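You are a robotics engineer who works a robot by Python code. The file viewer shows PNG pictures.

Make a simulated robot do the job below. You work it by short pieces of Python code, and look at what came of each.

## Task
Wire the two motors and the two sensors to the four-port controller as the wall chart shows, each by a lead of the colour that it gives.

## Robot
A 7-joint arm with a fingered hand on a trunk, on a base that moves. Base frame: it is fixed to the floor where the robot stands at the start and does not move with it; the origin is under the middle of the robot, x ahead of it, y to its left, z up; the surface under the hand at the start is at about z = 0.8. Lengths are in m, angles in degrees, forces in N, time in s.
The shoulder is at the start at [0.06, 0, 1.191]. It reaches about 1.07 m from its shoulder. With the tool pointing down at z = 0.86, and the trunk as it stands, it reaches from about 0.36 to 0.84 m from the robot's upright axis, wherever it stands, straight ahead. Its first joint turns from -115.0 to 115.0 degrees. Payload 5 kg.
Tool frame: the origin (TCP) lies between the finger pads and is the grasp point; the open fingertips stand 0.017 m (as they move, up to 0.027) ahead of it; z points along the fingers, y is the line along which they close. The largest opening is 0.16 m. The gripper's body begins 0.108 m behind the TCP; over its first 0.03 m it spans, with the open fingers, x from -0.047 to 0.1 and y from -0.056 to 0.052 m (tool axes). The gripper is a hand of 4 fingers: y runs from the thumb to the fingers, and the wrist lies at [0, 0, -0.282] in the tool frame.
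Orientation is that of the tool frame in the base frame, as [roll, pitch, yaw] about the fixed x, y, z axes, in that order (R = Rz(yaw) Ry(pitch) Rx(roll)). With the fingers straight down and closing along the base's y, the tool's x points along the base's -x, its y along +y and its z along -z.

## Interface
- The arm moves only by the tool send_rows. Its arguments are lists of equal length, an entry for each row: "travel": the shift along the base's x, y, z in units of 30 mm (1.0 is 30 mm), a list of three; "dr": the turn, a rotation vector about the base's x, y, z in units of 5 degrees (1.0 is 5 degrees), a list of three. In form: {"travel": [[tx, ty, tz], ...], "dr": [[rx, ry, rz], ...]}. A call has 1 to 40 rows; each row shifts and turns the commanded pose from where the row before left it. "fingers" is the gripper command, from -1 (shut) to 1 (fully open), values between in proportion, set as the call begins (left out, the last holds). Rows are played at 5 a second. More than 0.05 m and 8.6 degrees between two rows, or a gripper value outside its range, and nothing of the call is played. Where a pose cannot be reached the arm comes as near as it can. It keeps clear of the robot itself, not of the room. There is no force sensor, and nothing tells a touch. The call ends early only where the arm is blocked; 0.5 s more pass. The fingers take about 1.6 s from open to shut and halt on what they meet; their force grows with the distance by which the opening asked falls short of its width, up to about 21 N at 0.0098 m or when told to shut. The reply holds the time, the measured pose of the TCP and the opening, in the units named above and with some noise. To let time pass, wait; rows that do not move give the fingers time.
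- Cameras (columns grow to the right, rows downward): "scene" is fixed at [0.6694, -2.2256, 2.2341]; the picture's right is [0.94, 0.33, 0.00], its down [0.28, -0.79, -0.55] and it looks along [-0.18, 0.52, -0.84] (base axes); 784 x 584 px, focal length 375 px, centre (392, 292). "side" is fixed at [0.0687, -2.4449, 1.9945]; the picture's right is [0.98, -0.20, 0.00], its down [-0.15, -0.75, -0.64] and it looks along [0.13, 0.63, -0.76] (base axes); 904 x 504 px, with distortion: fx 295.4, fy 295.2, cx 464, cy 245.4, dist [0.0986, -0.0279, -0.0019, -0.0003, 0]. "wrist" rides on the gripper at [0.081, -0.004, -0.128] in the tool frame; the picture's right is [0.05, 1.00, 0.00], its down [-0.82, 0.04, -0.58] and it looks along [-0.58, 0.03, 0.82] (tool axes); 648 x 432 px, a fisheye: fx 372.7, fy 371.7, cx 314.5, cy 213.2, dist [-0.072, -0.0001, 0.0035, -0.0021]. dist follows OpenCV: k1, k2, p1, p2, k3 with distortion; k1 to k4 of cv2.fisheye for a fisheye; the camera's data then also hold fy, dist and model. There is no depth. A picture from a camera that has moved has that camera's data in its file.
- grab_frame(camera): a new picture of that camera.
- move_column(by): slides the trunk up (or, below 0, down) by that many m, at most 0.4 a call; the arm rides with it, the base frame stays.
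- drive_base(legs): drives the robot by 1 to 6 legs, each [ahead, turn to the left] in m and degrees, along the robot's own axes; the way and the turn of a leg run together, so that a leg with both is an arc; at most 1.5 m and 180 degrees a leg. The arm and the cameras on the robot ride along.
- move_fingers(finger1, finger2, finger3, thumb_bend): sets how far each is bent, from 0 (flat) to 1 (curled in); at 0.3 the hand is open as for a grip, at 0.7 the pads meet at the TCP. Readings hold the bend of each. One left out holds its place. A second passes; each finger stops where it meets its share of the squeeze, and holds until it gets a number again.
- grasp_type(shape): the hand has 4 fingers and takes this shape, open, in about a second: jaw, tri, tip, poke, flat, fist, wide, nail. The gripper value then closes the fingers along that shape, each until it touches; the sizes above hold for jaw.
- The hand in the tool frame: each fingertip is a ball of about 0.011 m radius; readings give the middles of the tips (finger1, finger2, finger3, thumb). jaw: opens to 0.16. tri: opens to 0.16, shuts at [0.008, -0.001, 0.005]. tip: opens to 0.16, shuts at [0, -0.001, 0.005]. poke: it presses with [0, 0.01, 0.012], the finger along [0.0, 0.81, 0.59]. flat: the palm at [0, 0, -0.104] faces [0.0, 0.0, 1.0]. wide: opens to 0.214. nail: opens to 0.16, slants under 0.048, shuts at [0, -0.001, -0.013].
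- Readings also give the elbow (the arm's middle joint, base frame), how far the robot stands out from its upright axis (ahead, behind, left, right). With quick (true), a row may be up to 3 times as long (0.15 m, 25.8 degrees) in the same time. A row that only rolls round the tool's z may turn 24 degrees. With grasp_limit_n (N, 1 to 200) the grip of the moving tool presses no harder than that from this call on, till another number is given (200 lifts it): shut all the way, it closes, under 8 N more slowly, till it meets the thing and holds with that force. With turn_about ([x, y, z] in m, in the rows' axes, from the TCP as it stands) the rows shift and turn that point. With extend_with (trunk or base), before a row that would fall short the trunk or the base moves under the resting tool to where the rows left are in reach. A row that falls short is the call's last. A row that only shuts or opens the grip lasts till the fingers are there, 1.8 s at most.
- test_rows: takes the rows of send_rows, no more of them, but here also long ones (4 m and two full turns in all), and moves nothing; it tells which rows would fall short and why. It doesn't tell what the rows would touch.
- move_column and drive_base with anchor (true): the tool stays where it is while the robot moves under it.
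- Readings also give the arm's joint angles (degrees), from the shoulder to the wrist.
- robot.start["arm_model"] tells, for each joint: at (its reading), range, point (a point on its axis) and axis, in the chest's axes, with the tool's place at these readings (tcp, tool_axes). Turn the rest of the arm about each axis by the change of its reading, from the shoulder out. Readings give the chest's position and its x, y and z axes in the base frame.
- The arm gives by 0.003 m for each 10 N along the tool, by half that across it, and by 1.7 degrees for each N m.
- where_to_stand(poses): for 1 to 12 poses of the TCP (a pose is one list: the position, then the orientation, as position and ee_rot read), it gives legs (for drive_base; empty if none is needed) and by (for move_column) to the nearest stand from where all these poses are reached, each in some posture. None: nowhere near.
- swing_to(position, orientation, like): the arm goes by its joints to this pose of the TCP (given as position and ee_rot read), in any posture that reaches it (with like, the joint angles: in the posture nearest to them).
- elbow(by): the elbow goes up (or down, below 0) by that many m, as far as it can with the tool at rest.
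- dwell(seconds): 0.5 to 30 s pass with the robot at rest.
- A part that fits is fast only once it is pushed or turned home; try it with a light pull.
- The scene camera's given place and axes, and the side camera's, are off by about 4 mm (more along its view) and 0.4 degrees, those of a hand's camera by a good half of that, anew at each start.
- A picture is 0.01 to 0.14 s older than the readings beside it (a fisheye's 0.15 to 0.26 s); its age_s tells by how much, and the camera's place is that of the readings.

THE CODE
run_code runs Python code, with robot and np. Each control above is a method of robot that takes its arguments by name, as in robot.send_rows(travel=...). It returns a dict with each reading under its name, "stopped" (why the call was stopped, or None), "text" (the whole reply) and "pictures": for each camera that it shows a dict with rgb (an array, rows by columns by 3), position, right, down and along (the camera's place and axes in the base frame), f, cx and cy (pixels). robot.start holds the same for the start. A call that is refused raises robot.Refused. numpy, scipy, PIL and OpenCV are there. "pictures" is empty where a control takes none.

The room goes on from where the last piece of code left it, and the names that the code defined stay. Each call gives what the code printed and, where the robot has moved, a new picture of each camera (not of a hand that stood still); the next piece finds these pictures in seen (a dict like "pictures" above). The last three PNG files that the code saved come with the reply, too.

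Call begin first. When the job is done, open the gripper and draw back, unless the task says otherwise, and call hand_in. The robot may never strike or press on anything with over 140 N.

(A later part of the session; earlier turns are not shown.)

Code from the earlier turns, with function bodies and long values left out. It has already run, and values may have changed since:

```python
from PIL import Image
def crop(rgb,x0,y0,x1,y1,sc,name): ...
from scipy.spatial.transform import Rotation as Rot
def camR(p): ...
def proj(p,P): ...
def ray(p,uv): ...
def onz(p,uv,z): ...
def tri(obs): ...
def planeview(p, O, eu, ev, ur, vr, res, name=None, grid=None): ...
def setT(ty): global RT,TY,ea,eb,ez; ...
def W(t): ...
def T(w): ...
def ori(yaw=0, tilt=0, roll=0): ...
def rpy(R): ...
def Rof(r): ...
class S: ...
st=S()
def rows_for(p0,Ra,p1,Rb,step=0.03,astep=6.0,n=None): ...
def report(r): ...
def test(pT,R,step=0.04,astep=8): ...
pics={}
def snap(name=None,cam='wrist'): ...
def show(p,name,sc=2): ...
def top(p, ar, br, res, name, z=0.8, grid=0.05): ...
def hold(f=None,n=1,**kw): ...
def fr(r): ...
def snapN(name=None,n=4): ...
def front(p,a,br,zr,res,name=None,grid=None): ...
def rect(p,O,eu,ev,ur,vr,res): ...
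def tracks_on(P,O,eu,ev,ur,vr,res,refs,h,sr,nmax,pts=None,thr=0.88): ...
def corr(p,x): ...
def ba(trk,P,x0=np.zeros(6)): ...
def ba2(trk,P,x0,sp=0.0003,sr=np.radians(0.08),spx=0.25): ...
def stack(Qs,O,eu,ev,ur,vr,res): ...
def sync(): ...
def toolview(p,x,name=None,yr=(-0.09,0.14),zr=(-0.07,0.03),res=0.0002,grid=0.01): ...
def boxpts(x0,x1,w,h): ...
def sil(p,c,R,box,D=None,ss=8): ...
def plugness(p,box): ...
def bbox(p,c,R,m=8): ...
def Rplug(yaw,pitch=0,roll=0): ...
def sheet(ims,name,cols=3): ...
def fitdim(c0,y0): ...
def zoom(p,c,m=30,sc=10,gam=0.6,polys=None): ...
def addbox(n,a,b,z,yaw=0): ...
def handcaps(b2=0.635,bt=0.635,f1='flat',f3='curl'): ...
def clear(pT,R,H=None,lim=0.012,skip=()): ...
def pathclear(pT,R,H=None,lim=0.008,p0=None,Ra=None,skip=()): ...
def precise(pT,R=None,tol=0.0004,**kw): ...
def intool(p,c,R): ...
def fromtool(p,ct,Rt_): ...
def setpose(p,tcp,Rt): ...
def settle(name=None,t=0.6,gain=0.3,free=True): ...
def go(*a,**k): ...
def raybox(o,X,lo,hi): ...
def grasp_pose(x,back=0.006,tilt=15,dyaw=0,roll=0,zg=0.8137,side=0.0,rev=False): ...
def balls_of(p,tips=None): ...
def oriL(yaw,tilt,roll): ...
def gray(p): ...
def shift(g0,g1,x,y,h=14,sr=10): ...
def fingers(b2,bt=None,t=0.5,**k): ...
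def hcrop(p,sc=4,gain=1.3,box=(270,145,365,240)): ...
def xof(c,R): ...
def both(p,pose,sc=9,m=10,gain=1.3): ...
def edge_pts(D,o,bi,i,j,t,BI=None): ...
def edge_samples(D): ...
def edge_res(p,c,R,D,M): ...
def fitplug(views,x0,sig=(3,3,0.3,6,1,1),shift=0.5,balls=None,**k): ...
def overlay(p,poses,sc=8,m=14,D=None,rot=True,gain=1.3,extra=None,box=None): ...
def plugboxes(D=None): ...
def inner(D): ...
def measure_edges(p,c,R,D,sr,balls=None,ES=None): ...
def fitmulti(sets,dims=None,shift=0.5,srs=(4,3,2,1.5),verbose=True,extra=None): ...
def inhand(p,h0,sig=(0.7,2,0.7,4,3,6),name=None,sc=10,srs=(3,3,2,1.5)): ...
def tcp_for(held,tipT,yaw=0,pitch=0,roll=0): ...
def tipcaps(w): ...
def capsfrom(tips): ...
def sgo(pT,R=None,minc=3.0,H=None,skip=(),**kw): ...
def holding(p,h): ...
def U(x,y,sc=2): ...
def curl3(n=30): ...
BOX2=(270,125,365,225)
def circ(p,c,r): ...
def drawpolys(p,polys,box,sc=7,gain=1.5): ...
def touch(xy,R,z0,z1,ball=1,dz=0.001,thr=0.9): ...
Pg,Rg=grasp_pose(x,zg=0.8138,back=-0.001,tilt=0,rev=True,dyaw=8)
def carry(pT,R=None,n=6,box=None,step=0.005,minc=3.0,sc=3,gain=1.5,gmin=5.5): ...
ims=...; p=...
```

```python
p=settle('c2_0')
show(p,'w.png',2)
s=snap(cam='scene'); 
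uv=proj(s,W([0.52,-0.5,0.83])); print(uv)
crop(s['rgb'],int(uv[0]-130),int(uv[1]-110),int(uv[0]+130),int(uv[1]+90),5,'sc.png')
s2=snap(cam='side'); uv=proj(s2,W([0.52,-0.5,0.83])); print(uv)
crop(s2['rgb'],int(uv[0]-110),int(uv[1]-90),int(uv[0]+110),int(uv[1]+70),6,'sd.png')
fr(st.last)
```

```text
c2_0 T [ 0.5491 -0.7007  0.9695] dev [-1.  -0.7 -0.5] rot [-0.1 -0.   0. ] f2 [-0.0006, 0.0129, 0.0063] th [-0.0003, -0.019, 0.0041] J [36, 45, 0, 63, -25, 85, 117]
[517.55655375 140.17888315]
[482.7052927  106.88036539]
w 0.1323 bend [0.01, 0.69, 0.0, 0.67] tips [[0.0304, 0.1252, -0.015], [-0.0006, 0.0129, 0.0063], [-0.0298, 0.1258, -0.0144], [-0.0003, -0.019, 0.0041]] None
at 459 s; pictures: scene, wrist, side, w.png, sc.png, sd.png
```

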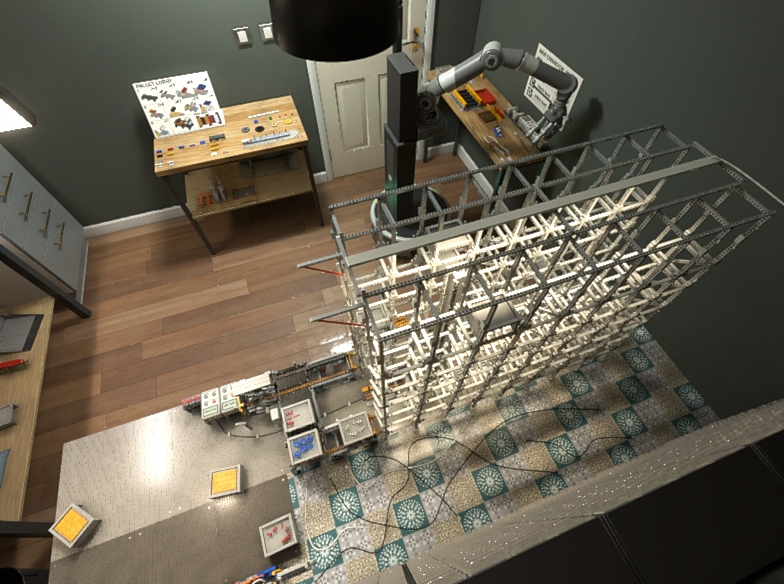

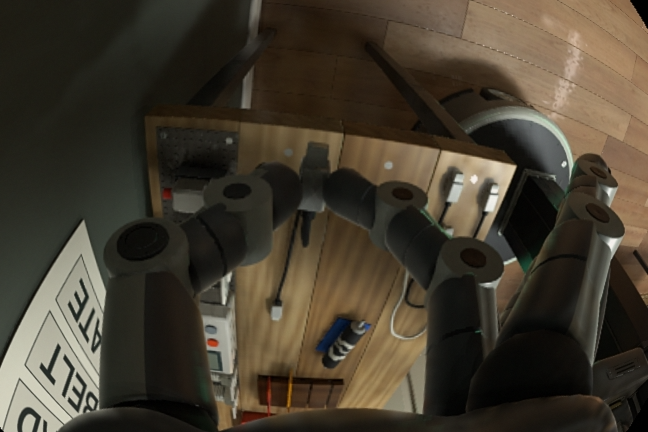

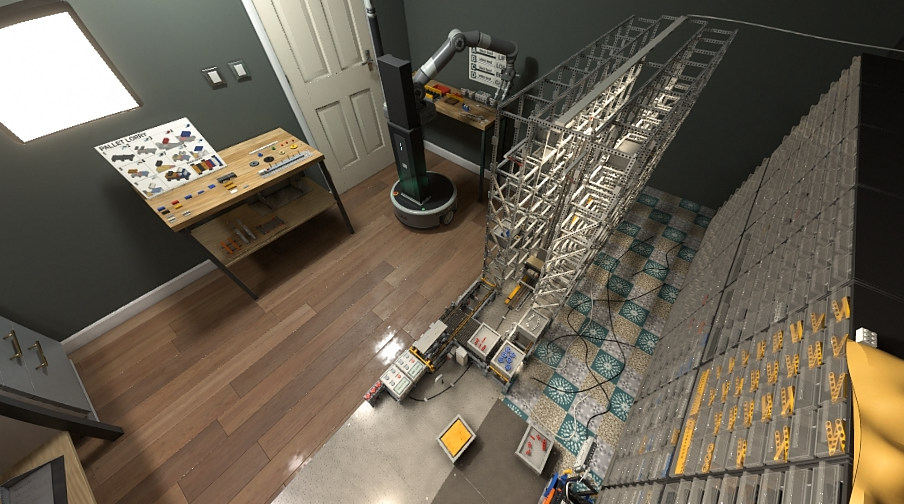

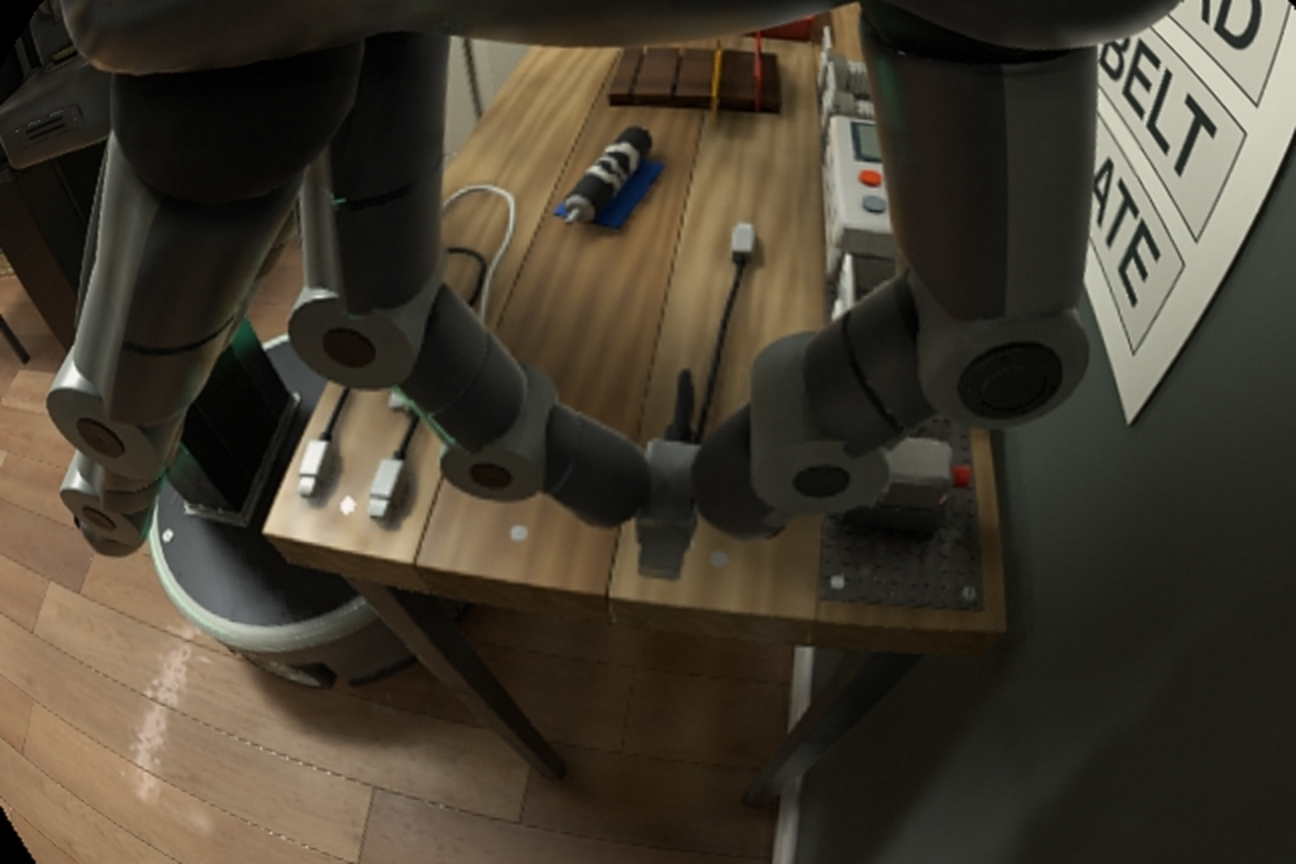

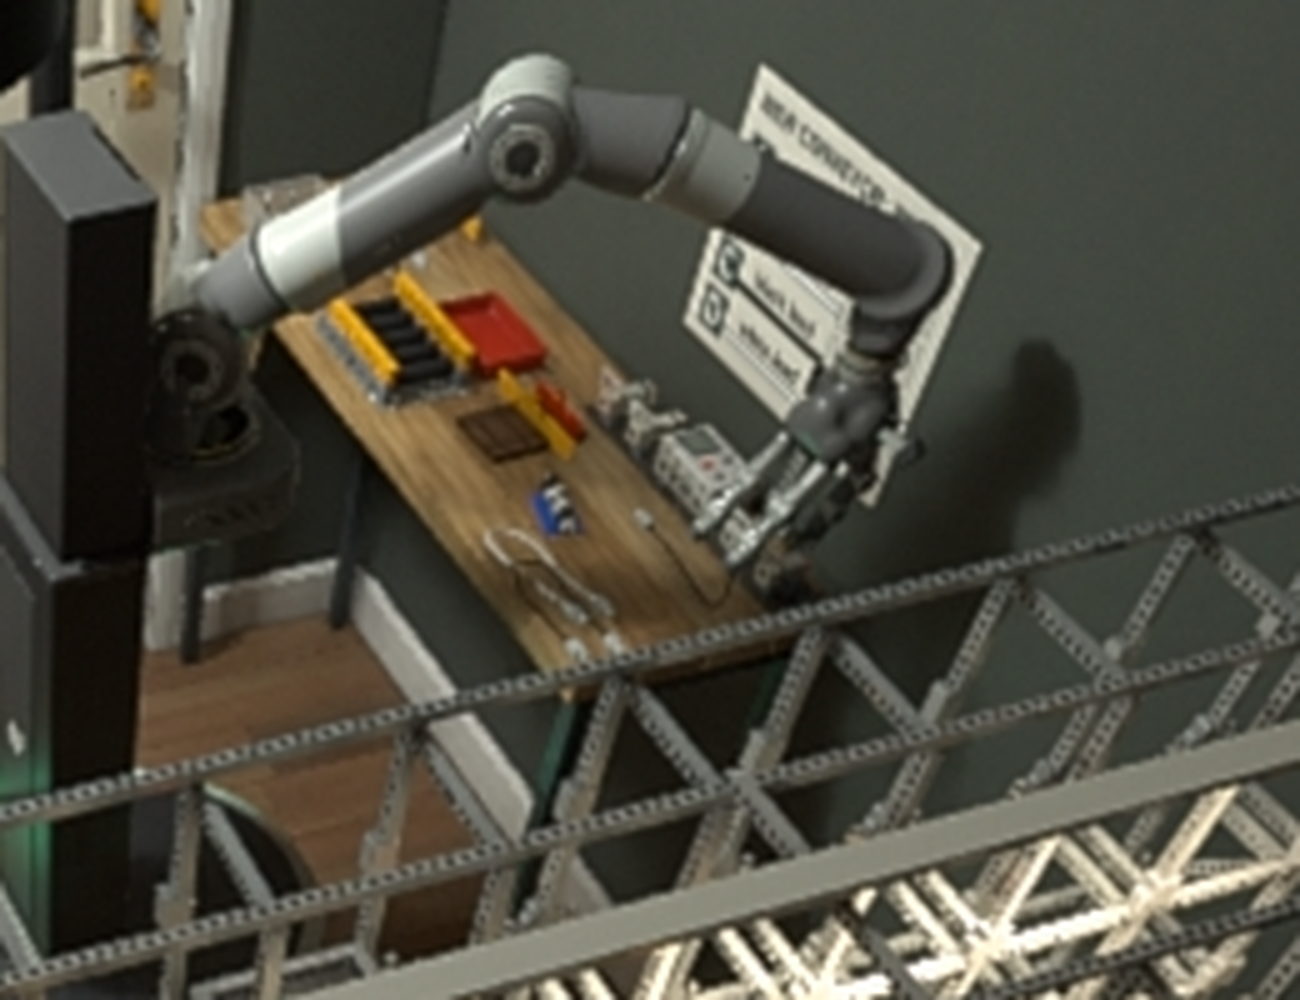

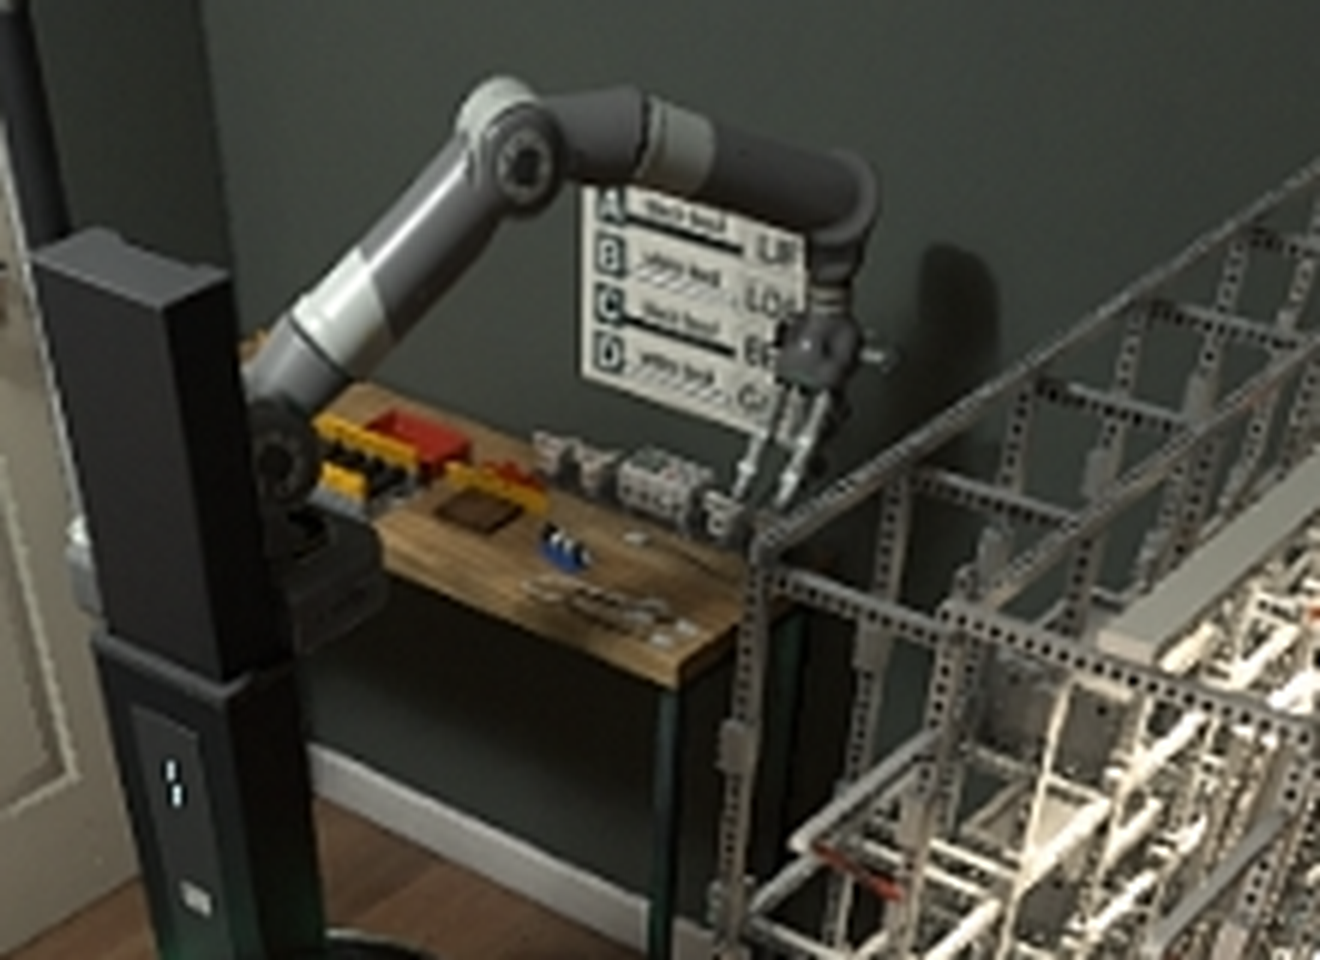

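```python
am=robot.start['arm_model']; 
try: print([j['range'] for j in am['joints']])
except Exception as e: print(am)
p=pics['c2_0']
print('P2',T(onz(p,U(742,242),0.808)))
ims=carry([0.545,-0.70,1.03],ori(-268,0),n=3)
p=settle('c2_1'); show(p,'w.png',2)
```

```text
{'at': [27.36, 2.68, 16.98, 117.16, -20.5, 70.89, -119.55], 'range': [[-112.0, 112.0], [-18.0, 155.0], [-147.0, 147.0], [2.0, 147.0], [-164.0, 164.0], [-164.0, 164.0], [-172.0, 172.0]], 'point': [[0.06, 0.0, -0.0999], [0.06, 0.0, 0.0001], [0.0648, -0.0025, 0.116], [0.1148, -0.0155, 0.3848], [0.2417, -0.0384, 0.3567], [0.4703, -0.0785, 0.2242], [0.4703, -0.0785, 0.1542]], 'axis': [[0.0, 0.0, -1.0], [0.4596, 0.8881, 0.0001], [0.0414, -0.0215, 0.9989], [0.1805, 0.9835, 0.0137], [0.8554, -0.1501, -0.4957], [0.4271, 0.7533, -0.5002], [0.0, 0.0, -1.0]], 'slides': [False, False, False, False, False, False, False], 'tcp': [0.4703, -0.0785, -0.0575], 'tool_axes': [[-1.0, 0.0001, 0.0], [0.0001, 1.0, 0.0], [0.0, 0.0, -1.0]]}
P2 [ 0.55628277 -0.42812168  0.808     ]
gaps [np.float64(7.9), np.float64(7.9), np.float64(7.9)] [-0.0006  0.0129  0.0063] [-0.0003 -0.019   0.0041]
c2_1 T [ 0.5443 -0.6993  1.0295] dev [-1.4  1.4 -1.1] rot [ 0.   0.3 -0. ] f2 [-0.0006, 0.0129, 0.0063] th [-0.0003, -0.019, 0.0041] J [35, 43, -2, 59, -28, 95, 115]
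at 463 s; pictures: scene, wrist, side, w.png
```

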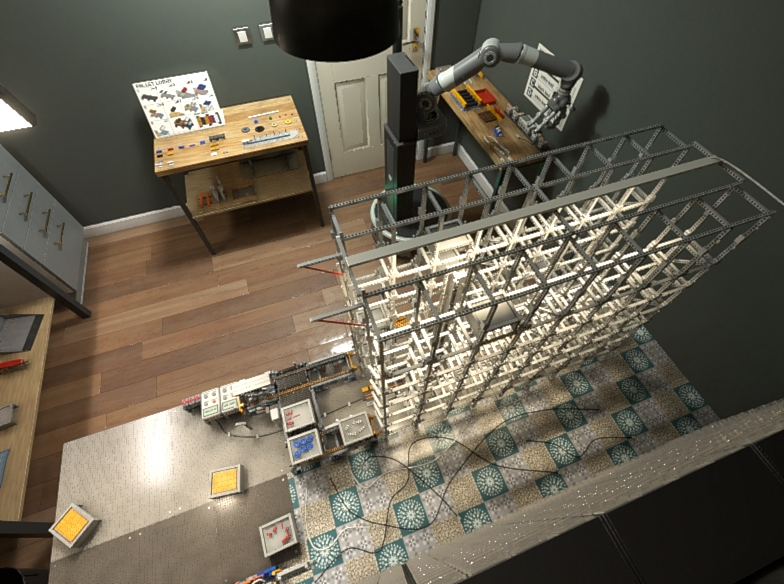

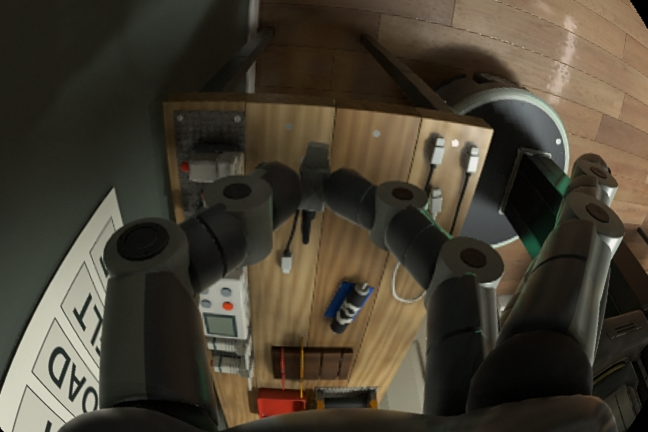

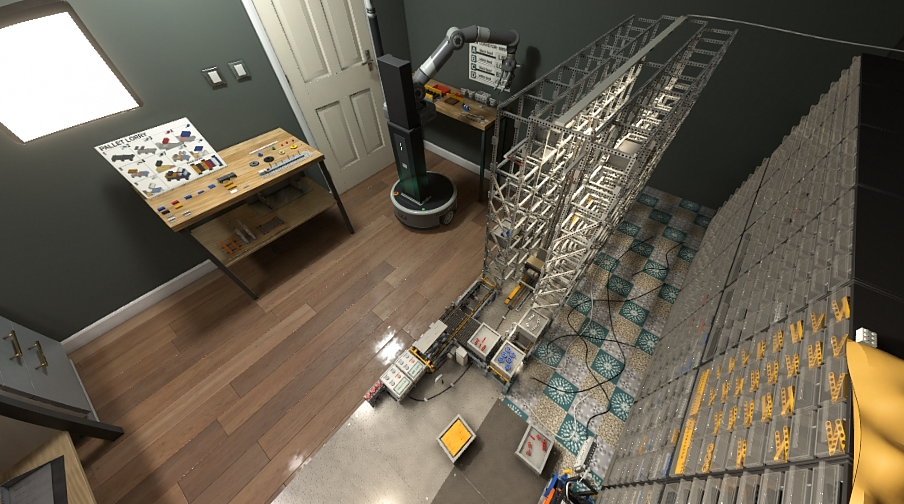

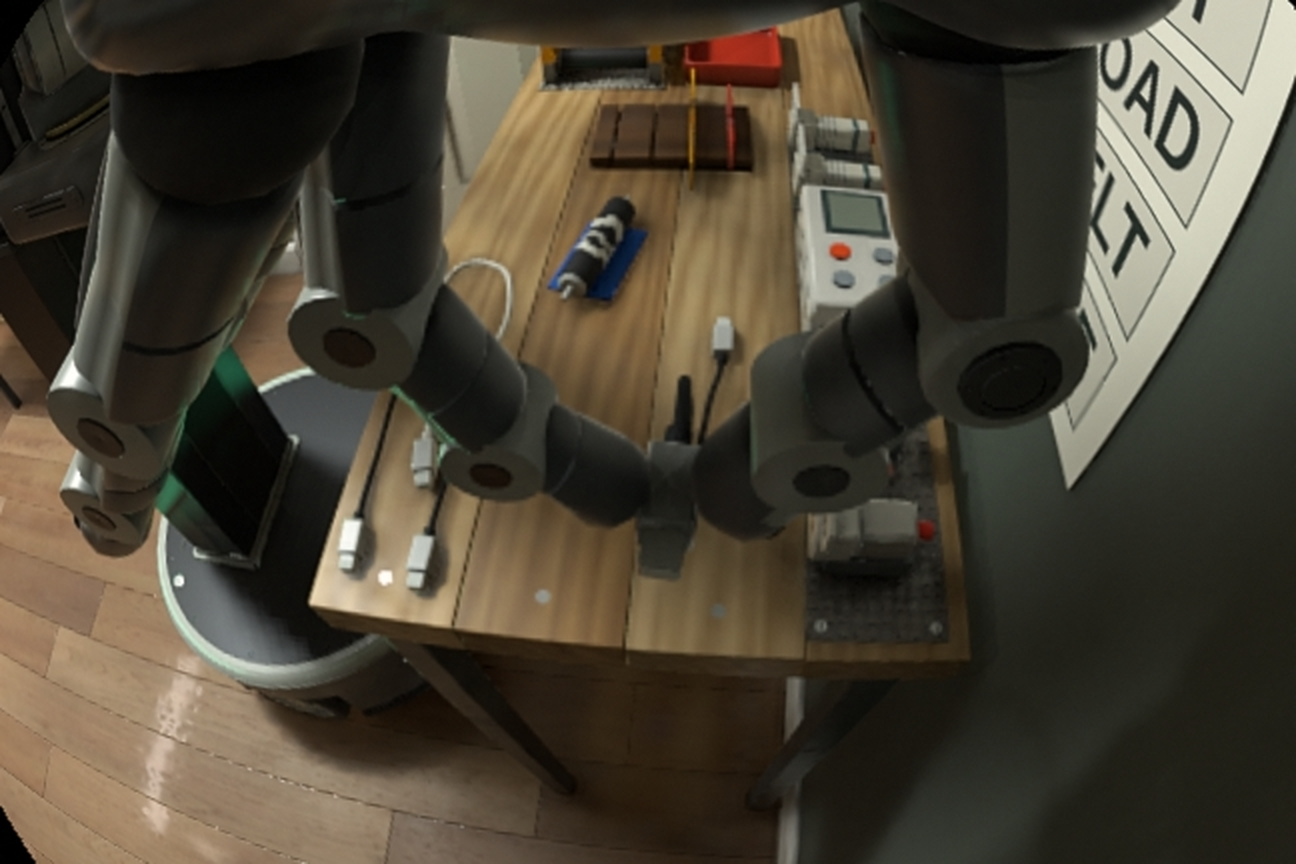

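```python
print('P2',T(onz(p,U(723,338),0.808)))
ims=carry([0.52,-0.70,1.085],ori(-275,0),n=3)
p=settle('c2_2'); show(p,'w.png',2)
```

```text
P2 [ 0.55693855 -0.45285429  0.808     ]
gaps [np.float64(7.9), np.float64(7.9), np.float64(7.9)] [-0.0006  0.0129  0.0063] [-0.0003 -0.019   0.0041]
c2_2 T [ 0.5185 -0.6999  1.0854] dev [-3.   0.1  0.9] rot [-0.2  0.1  0.1] f2 [-0.0006, 0.0129, 0.0063] th [-0.0003, -0.019, 0.0041] J [36, 38, -2, 59, -30, 100, 118]
at 469 s; pictures: scene, wrist, side, w.png
```

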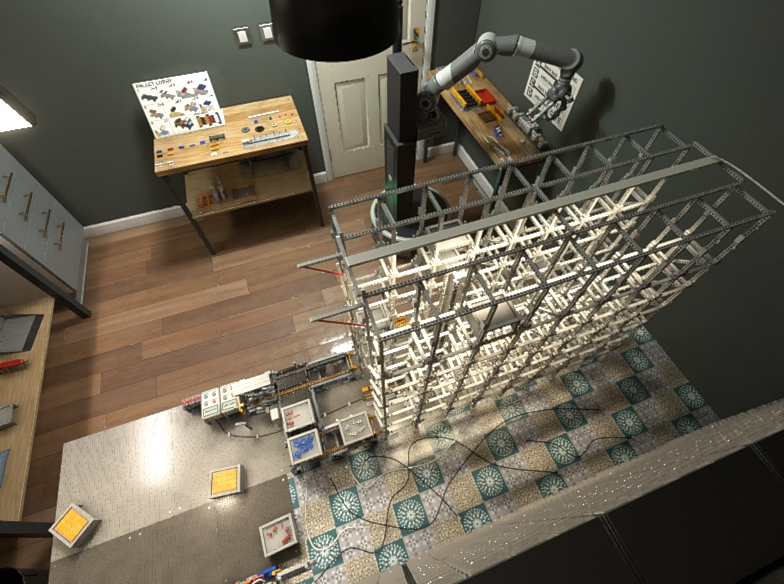

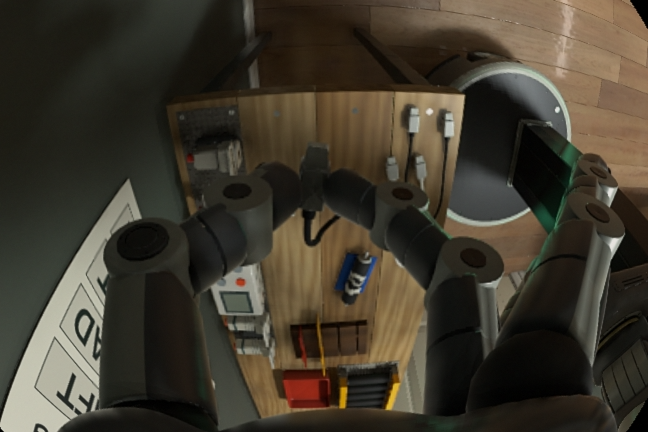

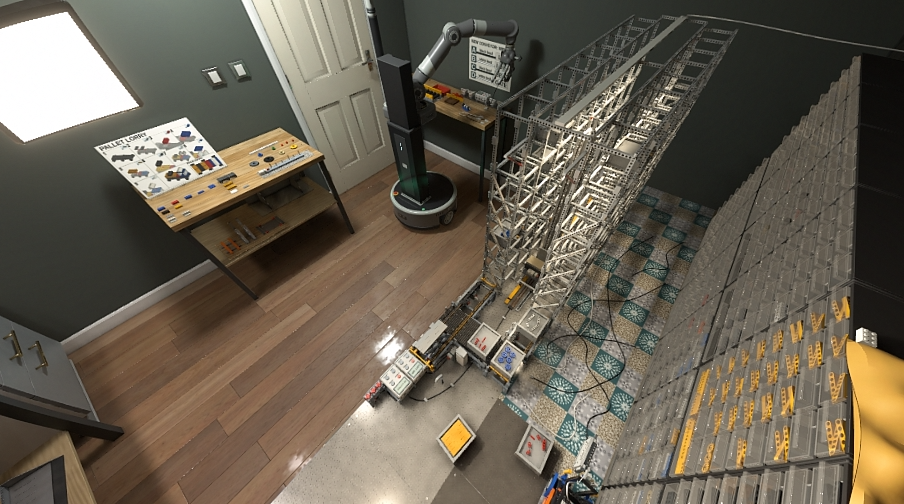

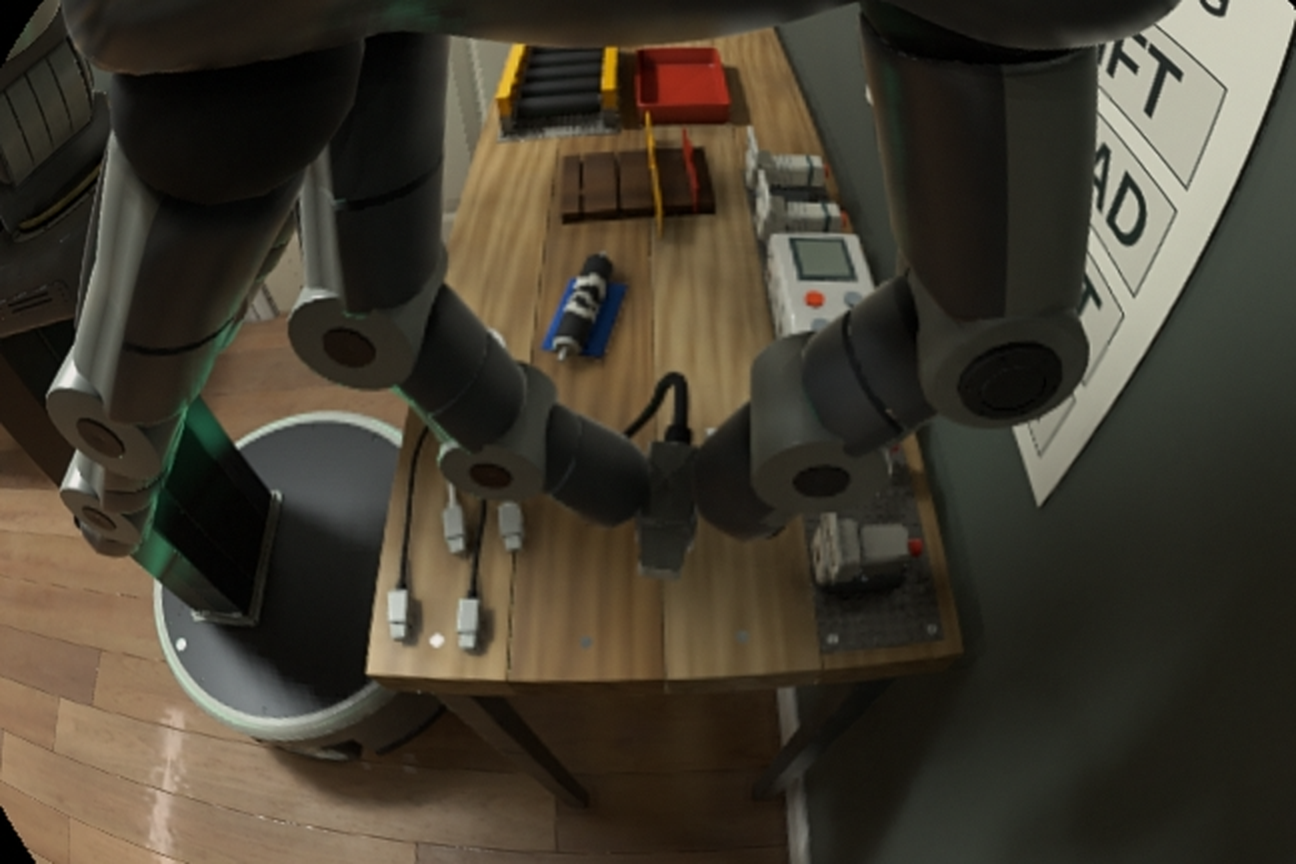

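```python
def ext(c=(0.50,-0.52,0.85),name='ex.png',m=60,sc=7):
    ims=[]
    for cam,k in (('scene',1.0),('side',0.75)):
        s=snap(cam=cam); 
        a=np.mean([np.asarray(s['rgb']).astype(float)]+[np.asarray(snap(cam=cam)['rgb']).astype(float) for i in range(2)],0)
        uv=proj(s,W(c)); mm=int(m*k)
        im=Image.fromarray(a.astype(np.uint8)).crop((int(uv[0]-mm),int(uv[1]-mm),int(uv[0]+mm),int(uv[1]+mm)))
        ims.append(im.resize((2*m*sc,2*m*sc),Image.LANCZOS))
    sheet(ims,name,2)
print('P2?',T(onz(p,U(710,432),0.808)))
ims=carry([0.45,-0.675,1.085],ori(-295,0),n=4)
p=settle('c2_3'); show(p,'w.png',2); ext()
```

```text
P2? [ 0.55280728 -0.49288197  0.808     ]
gaps [np.float64(7.9), np.float64(7.9), np.float64(7.9), np.float64(7.9)] [-0.0006  0.0129  0.0063] [-0.0003 -0.019   0.0041]
c2_3 T [ 0.4495 -0.675   1.0852] dev [-1.  -0.   0.4] rot [0.  0.  0.1] f2 [-0.0006, 0.0129, 0.0063] th [-0.0003, -0.019, 0.0041] J [34, 26, -6, 79, -24, 91, 139]
at 479 s; pictures: scene, wrist, side, w.png, ex.png
```

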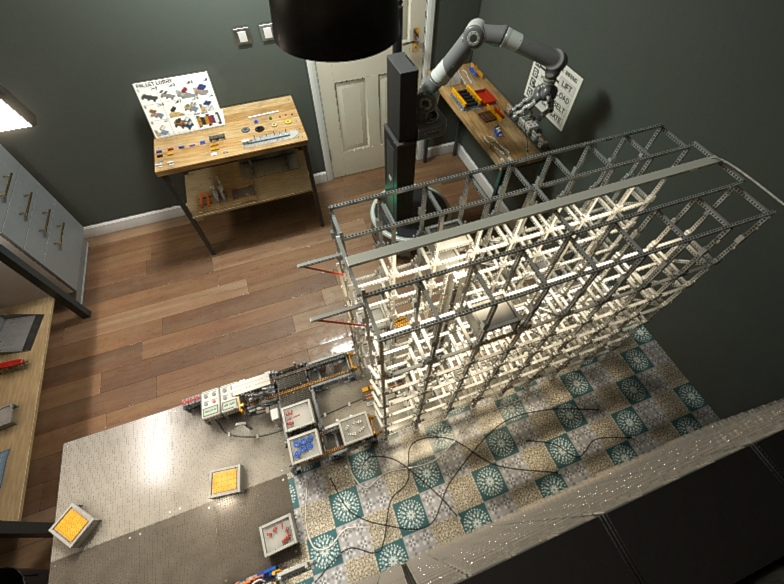

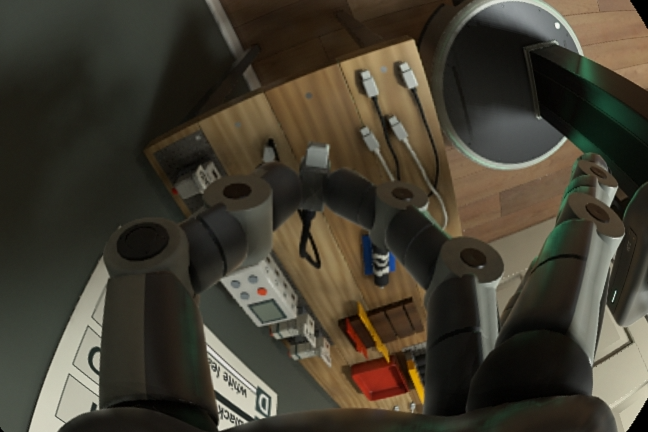

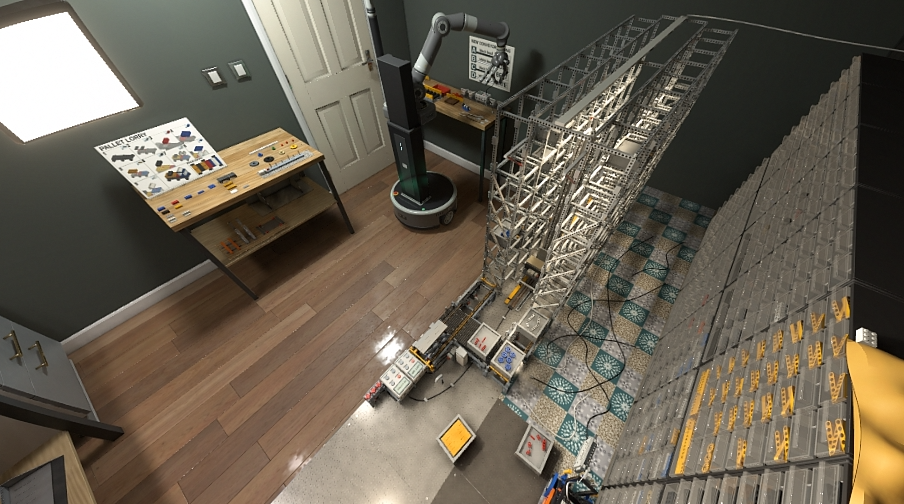

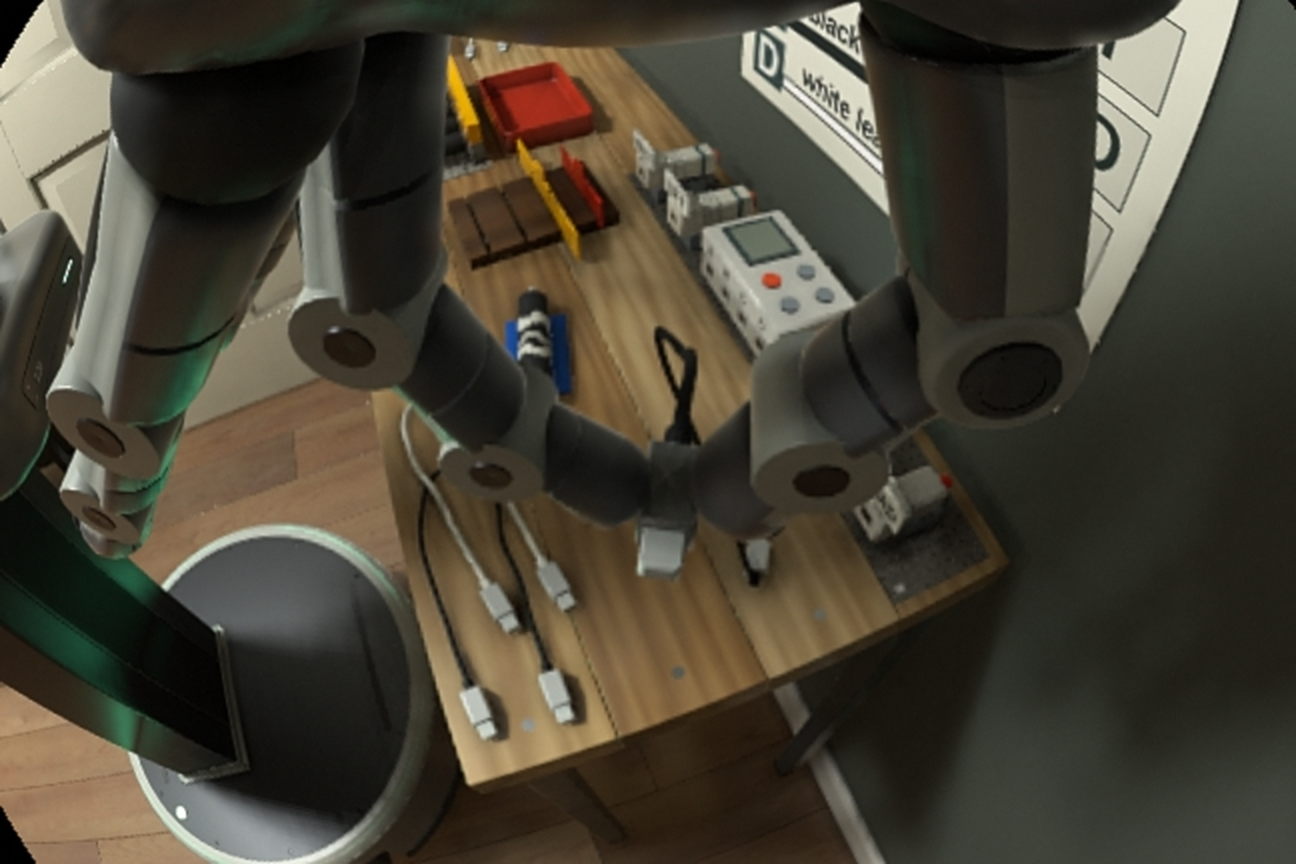

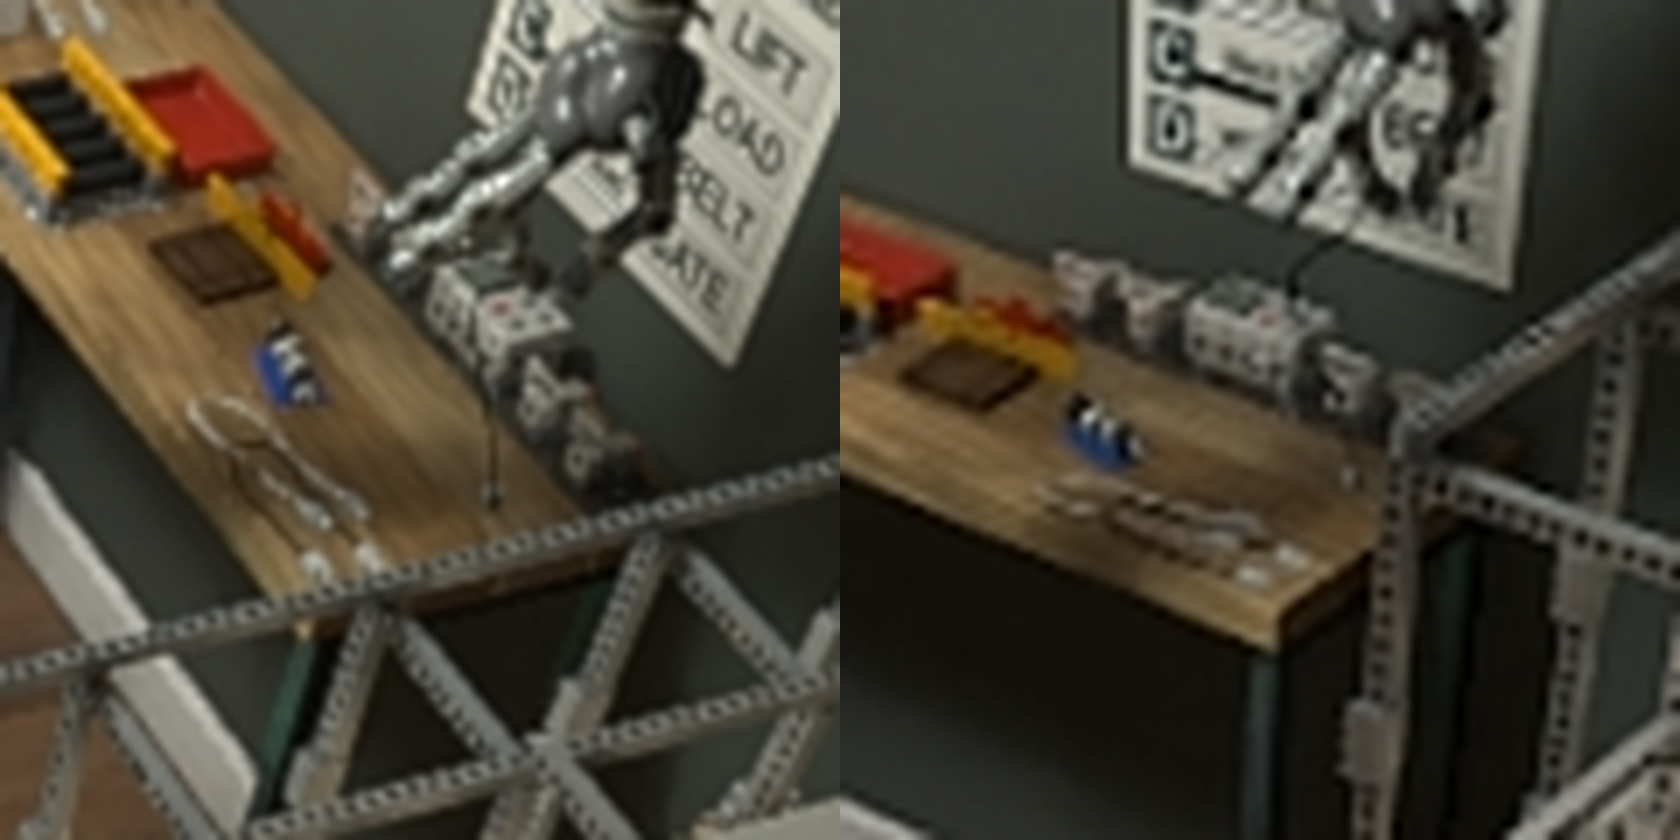

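```python
s=snap(cam='scene'); uv0=proj(s,W((0.50,-0.52,0.85))); o=np.array([int(uv0[0]-60),int(uv0[1]-60)])
X,e=tri([(p,U(758,553)),(s,o+np.array([491,495])/7-0.5)]); print(T(X),e)
sheet([zoom(p,X,m=30,sc=14)],'z.png',1)
```

```text
[ 0.53755297 -0.58815021  0.8206039 ] [array([2.8, 1.1]), array([0.6, 0.2])]
at 479 s; pictures: z.png
```

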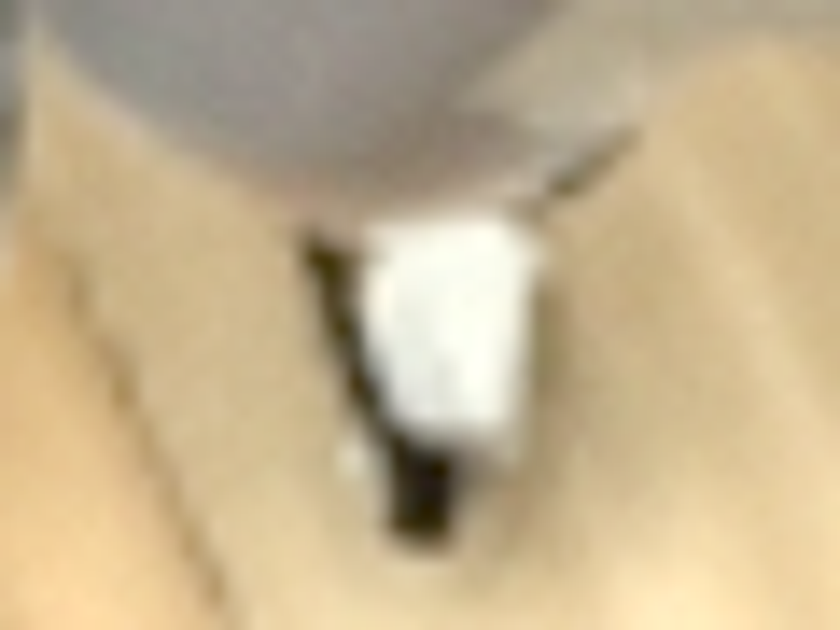

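```python
print(test([0.40,-0.60,1.07],ori(-320,0)))
ims=carry([0.41,-0.61,1.075],ori(-320,0),n=4)
p=settle('c2_4'); show(p,'w.png',2); ext()
```

```text
every row is in reach
fingertips at the last pose, as now bent (base frame): [[0.561, -0.217, 1.085], [0.677, -0.208, 1.064], [0.572, -0.158, 1.085], [0.707, -0.214, 1.066]]
gaps [np.float64(7.9), np.float64(7.9), np.float64(7.9), np.float64(7.9)] [-0.0006  0.0129  0.0063] [-0.0003 -0.019   0.0041]
c2_4 T [ 0.4102 -0.6097  1.0754] dev [0.4 0.5 0.7] rot [-0.1  0.1  0.1] f2 [-0.0006, 0.0129, 0.0063] th [-0.0003, -0.019, 0.0041] J [27, 15, -10, 95, -21, 83, 170]
at 485 s; pictures: scene, wrist, side, w.png, ex.png
```

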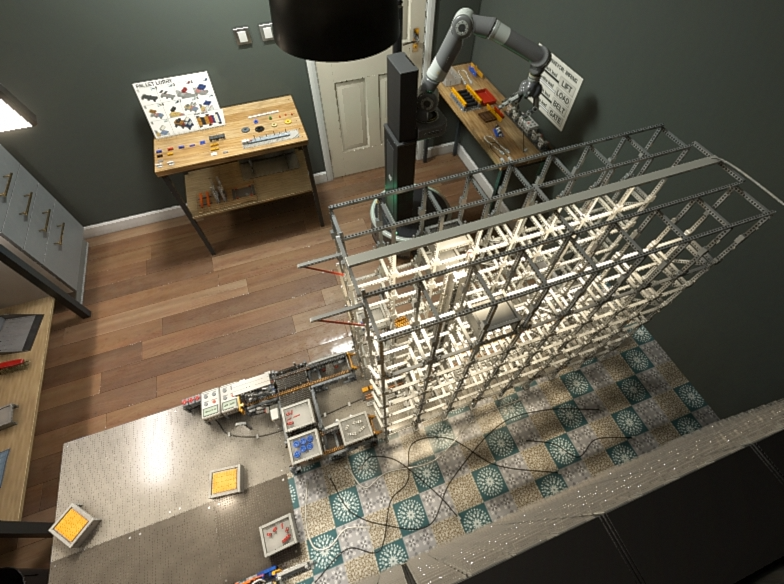

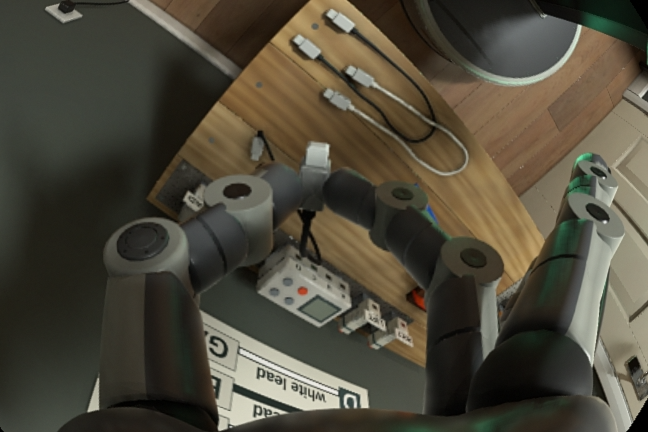

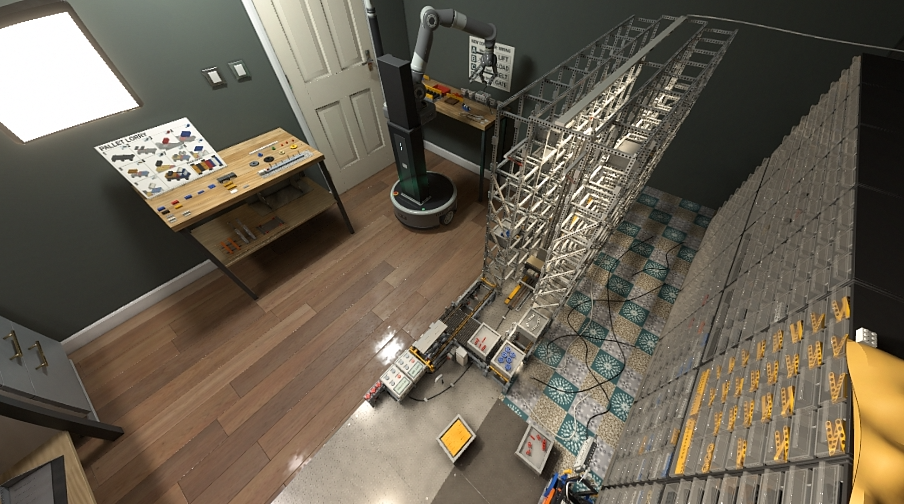

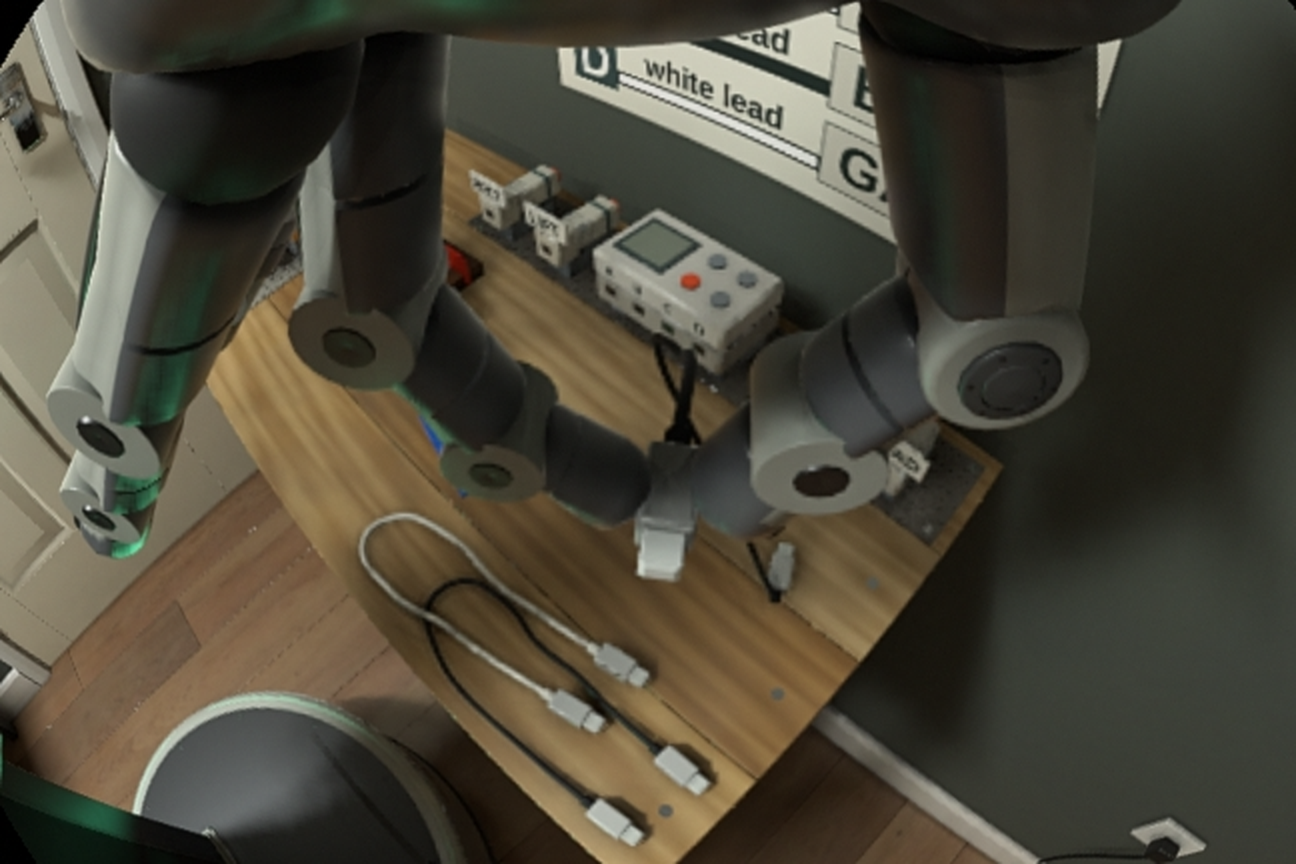

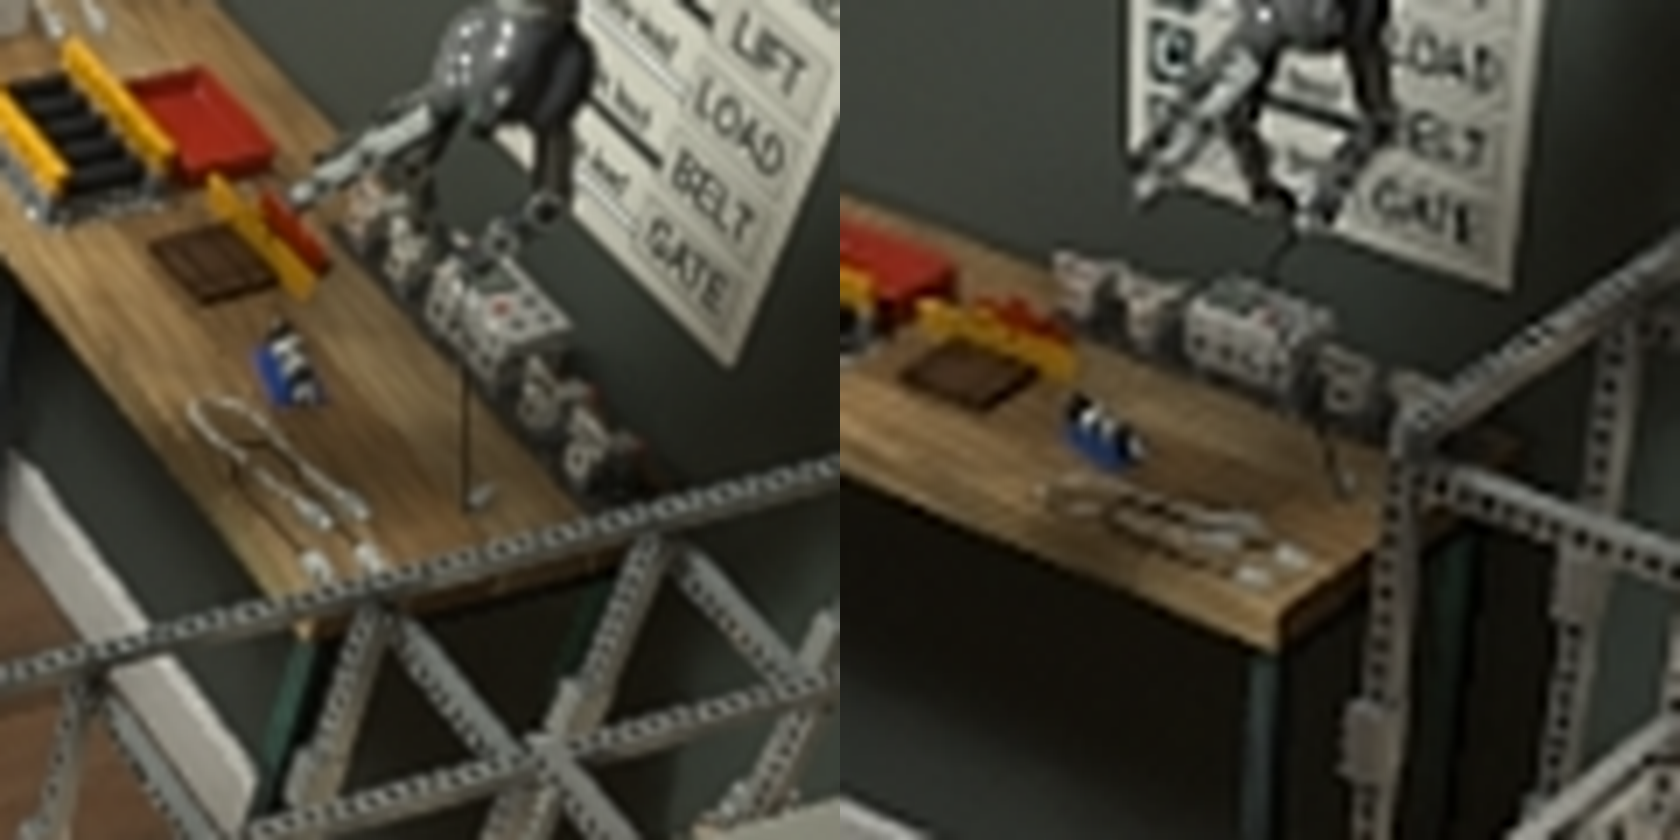

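```python
X=onz(p,U(783,568),0.809); print(T(X))
ims=[zoom(p,X,m=26,sc=12)]
carry([0.385,-0.585,1.03],ori(-312,0),n=4)
p=settle('c2_5'); show(p,'w.png',2); ims.append(zoom(p,X,m=26,sc=12)); sheet(ims,'z.png',2); ext()
```

```text
[ 0.53052021 -0.58953365  0.809     ]
gaps [np.float64(7.9), np.float64(7.9), np.float64(7.9), np.float64(7.9)] [-0.0006  0.0129  0.0063] [-0.0003 -0.019   0.0041]
c2_5 T [ 0.3857 -0.5849  1.0305] dev [1.5 0.2 1.1] rot [-0.2  0.2 -0.2] f2 [-0.0006, 0.0129, 0.0063] th [-0.0003, -0.019, 0.0041] J [26, 13, -10, 105, -18, 73, 167]
at 490 s; pictures: scene, wrist, side, w.png, z.png, ex.png
```

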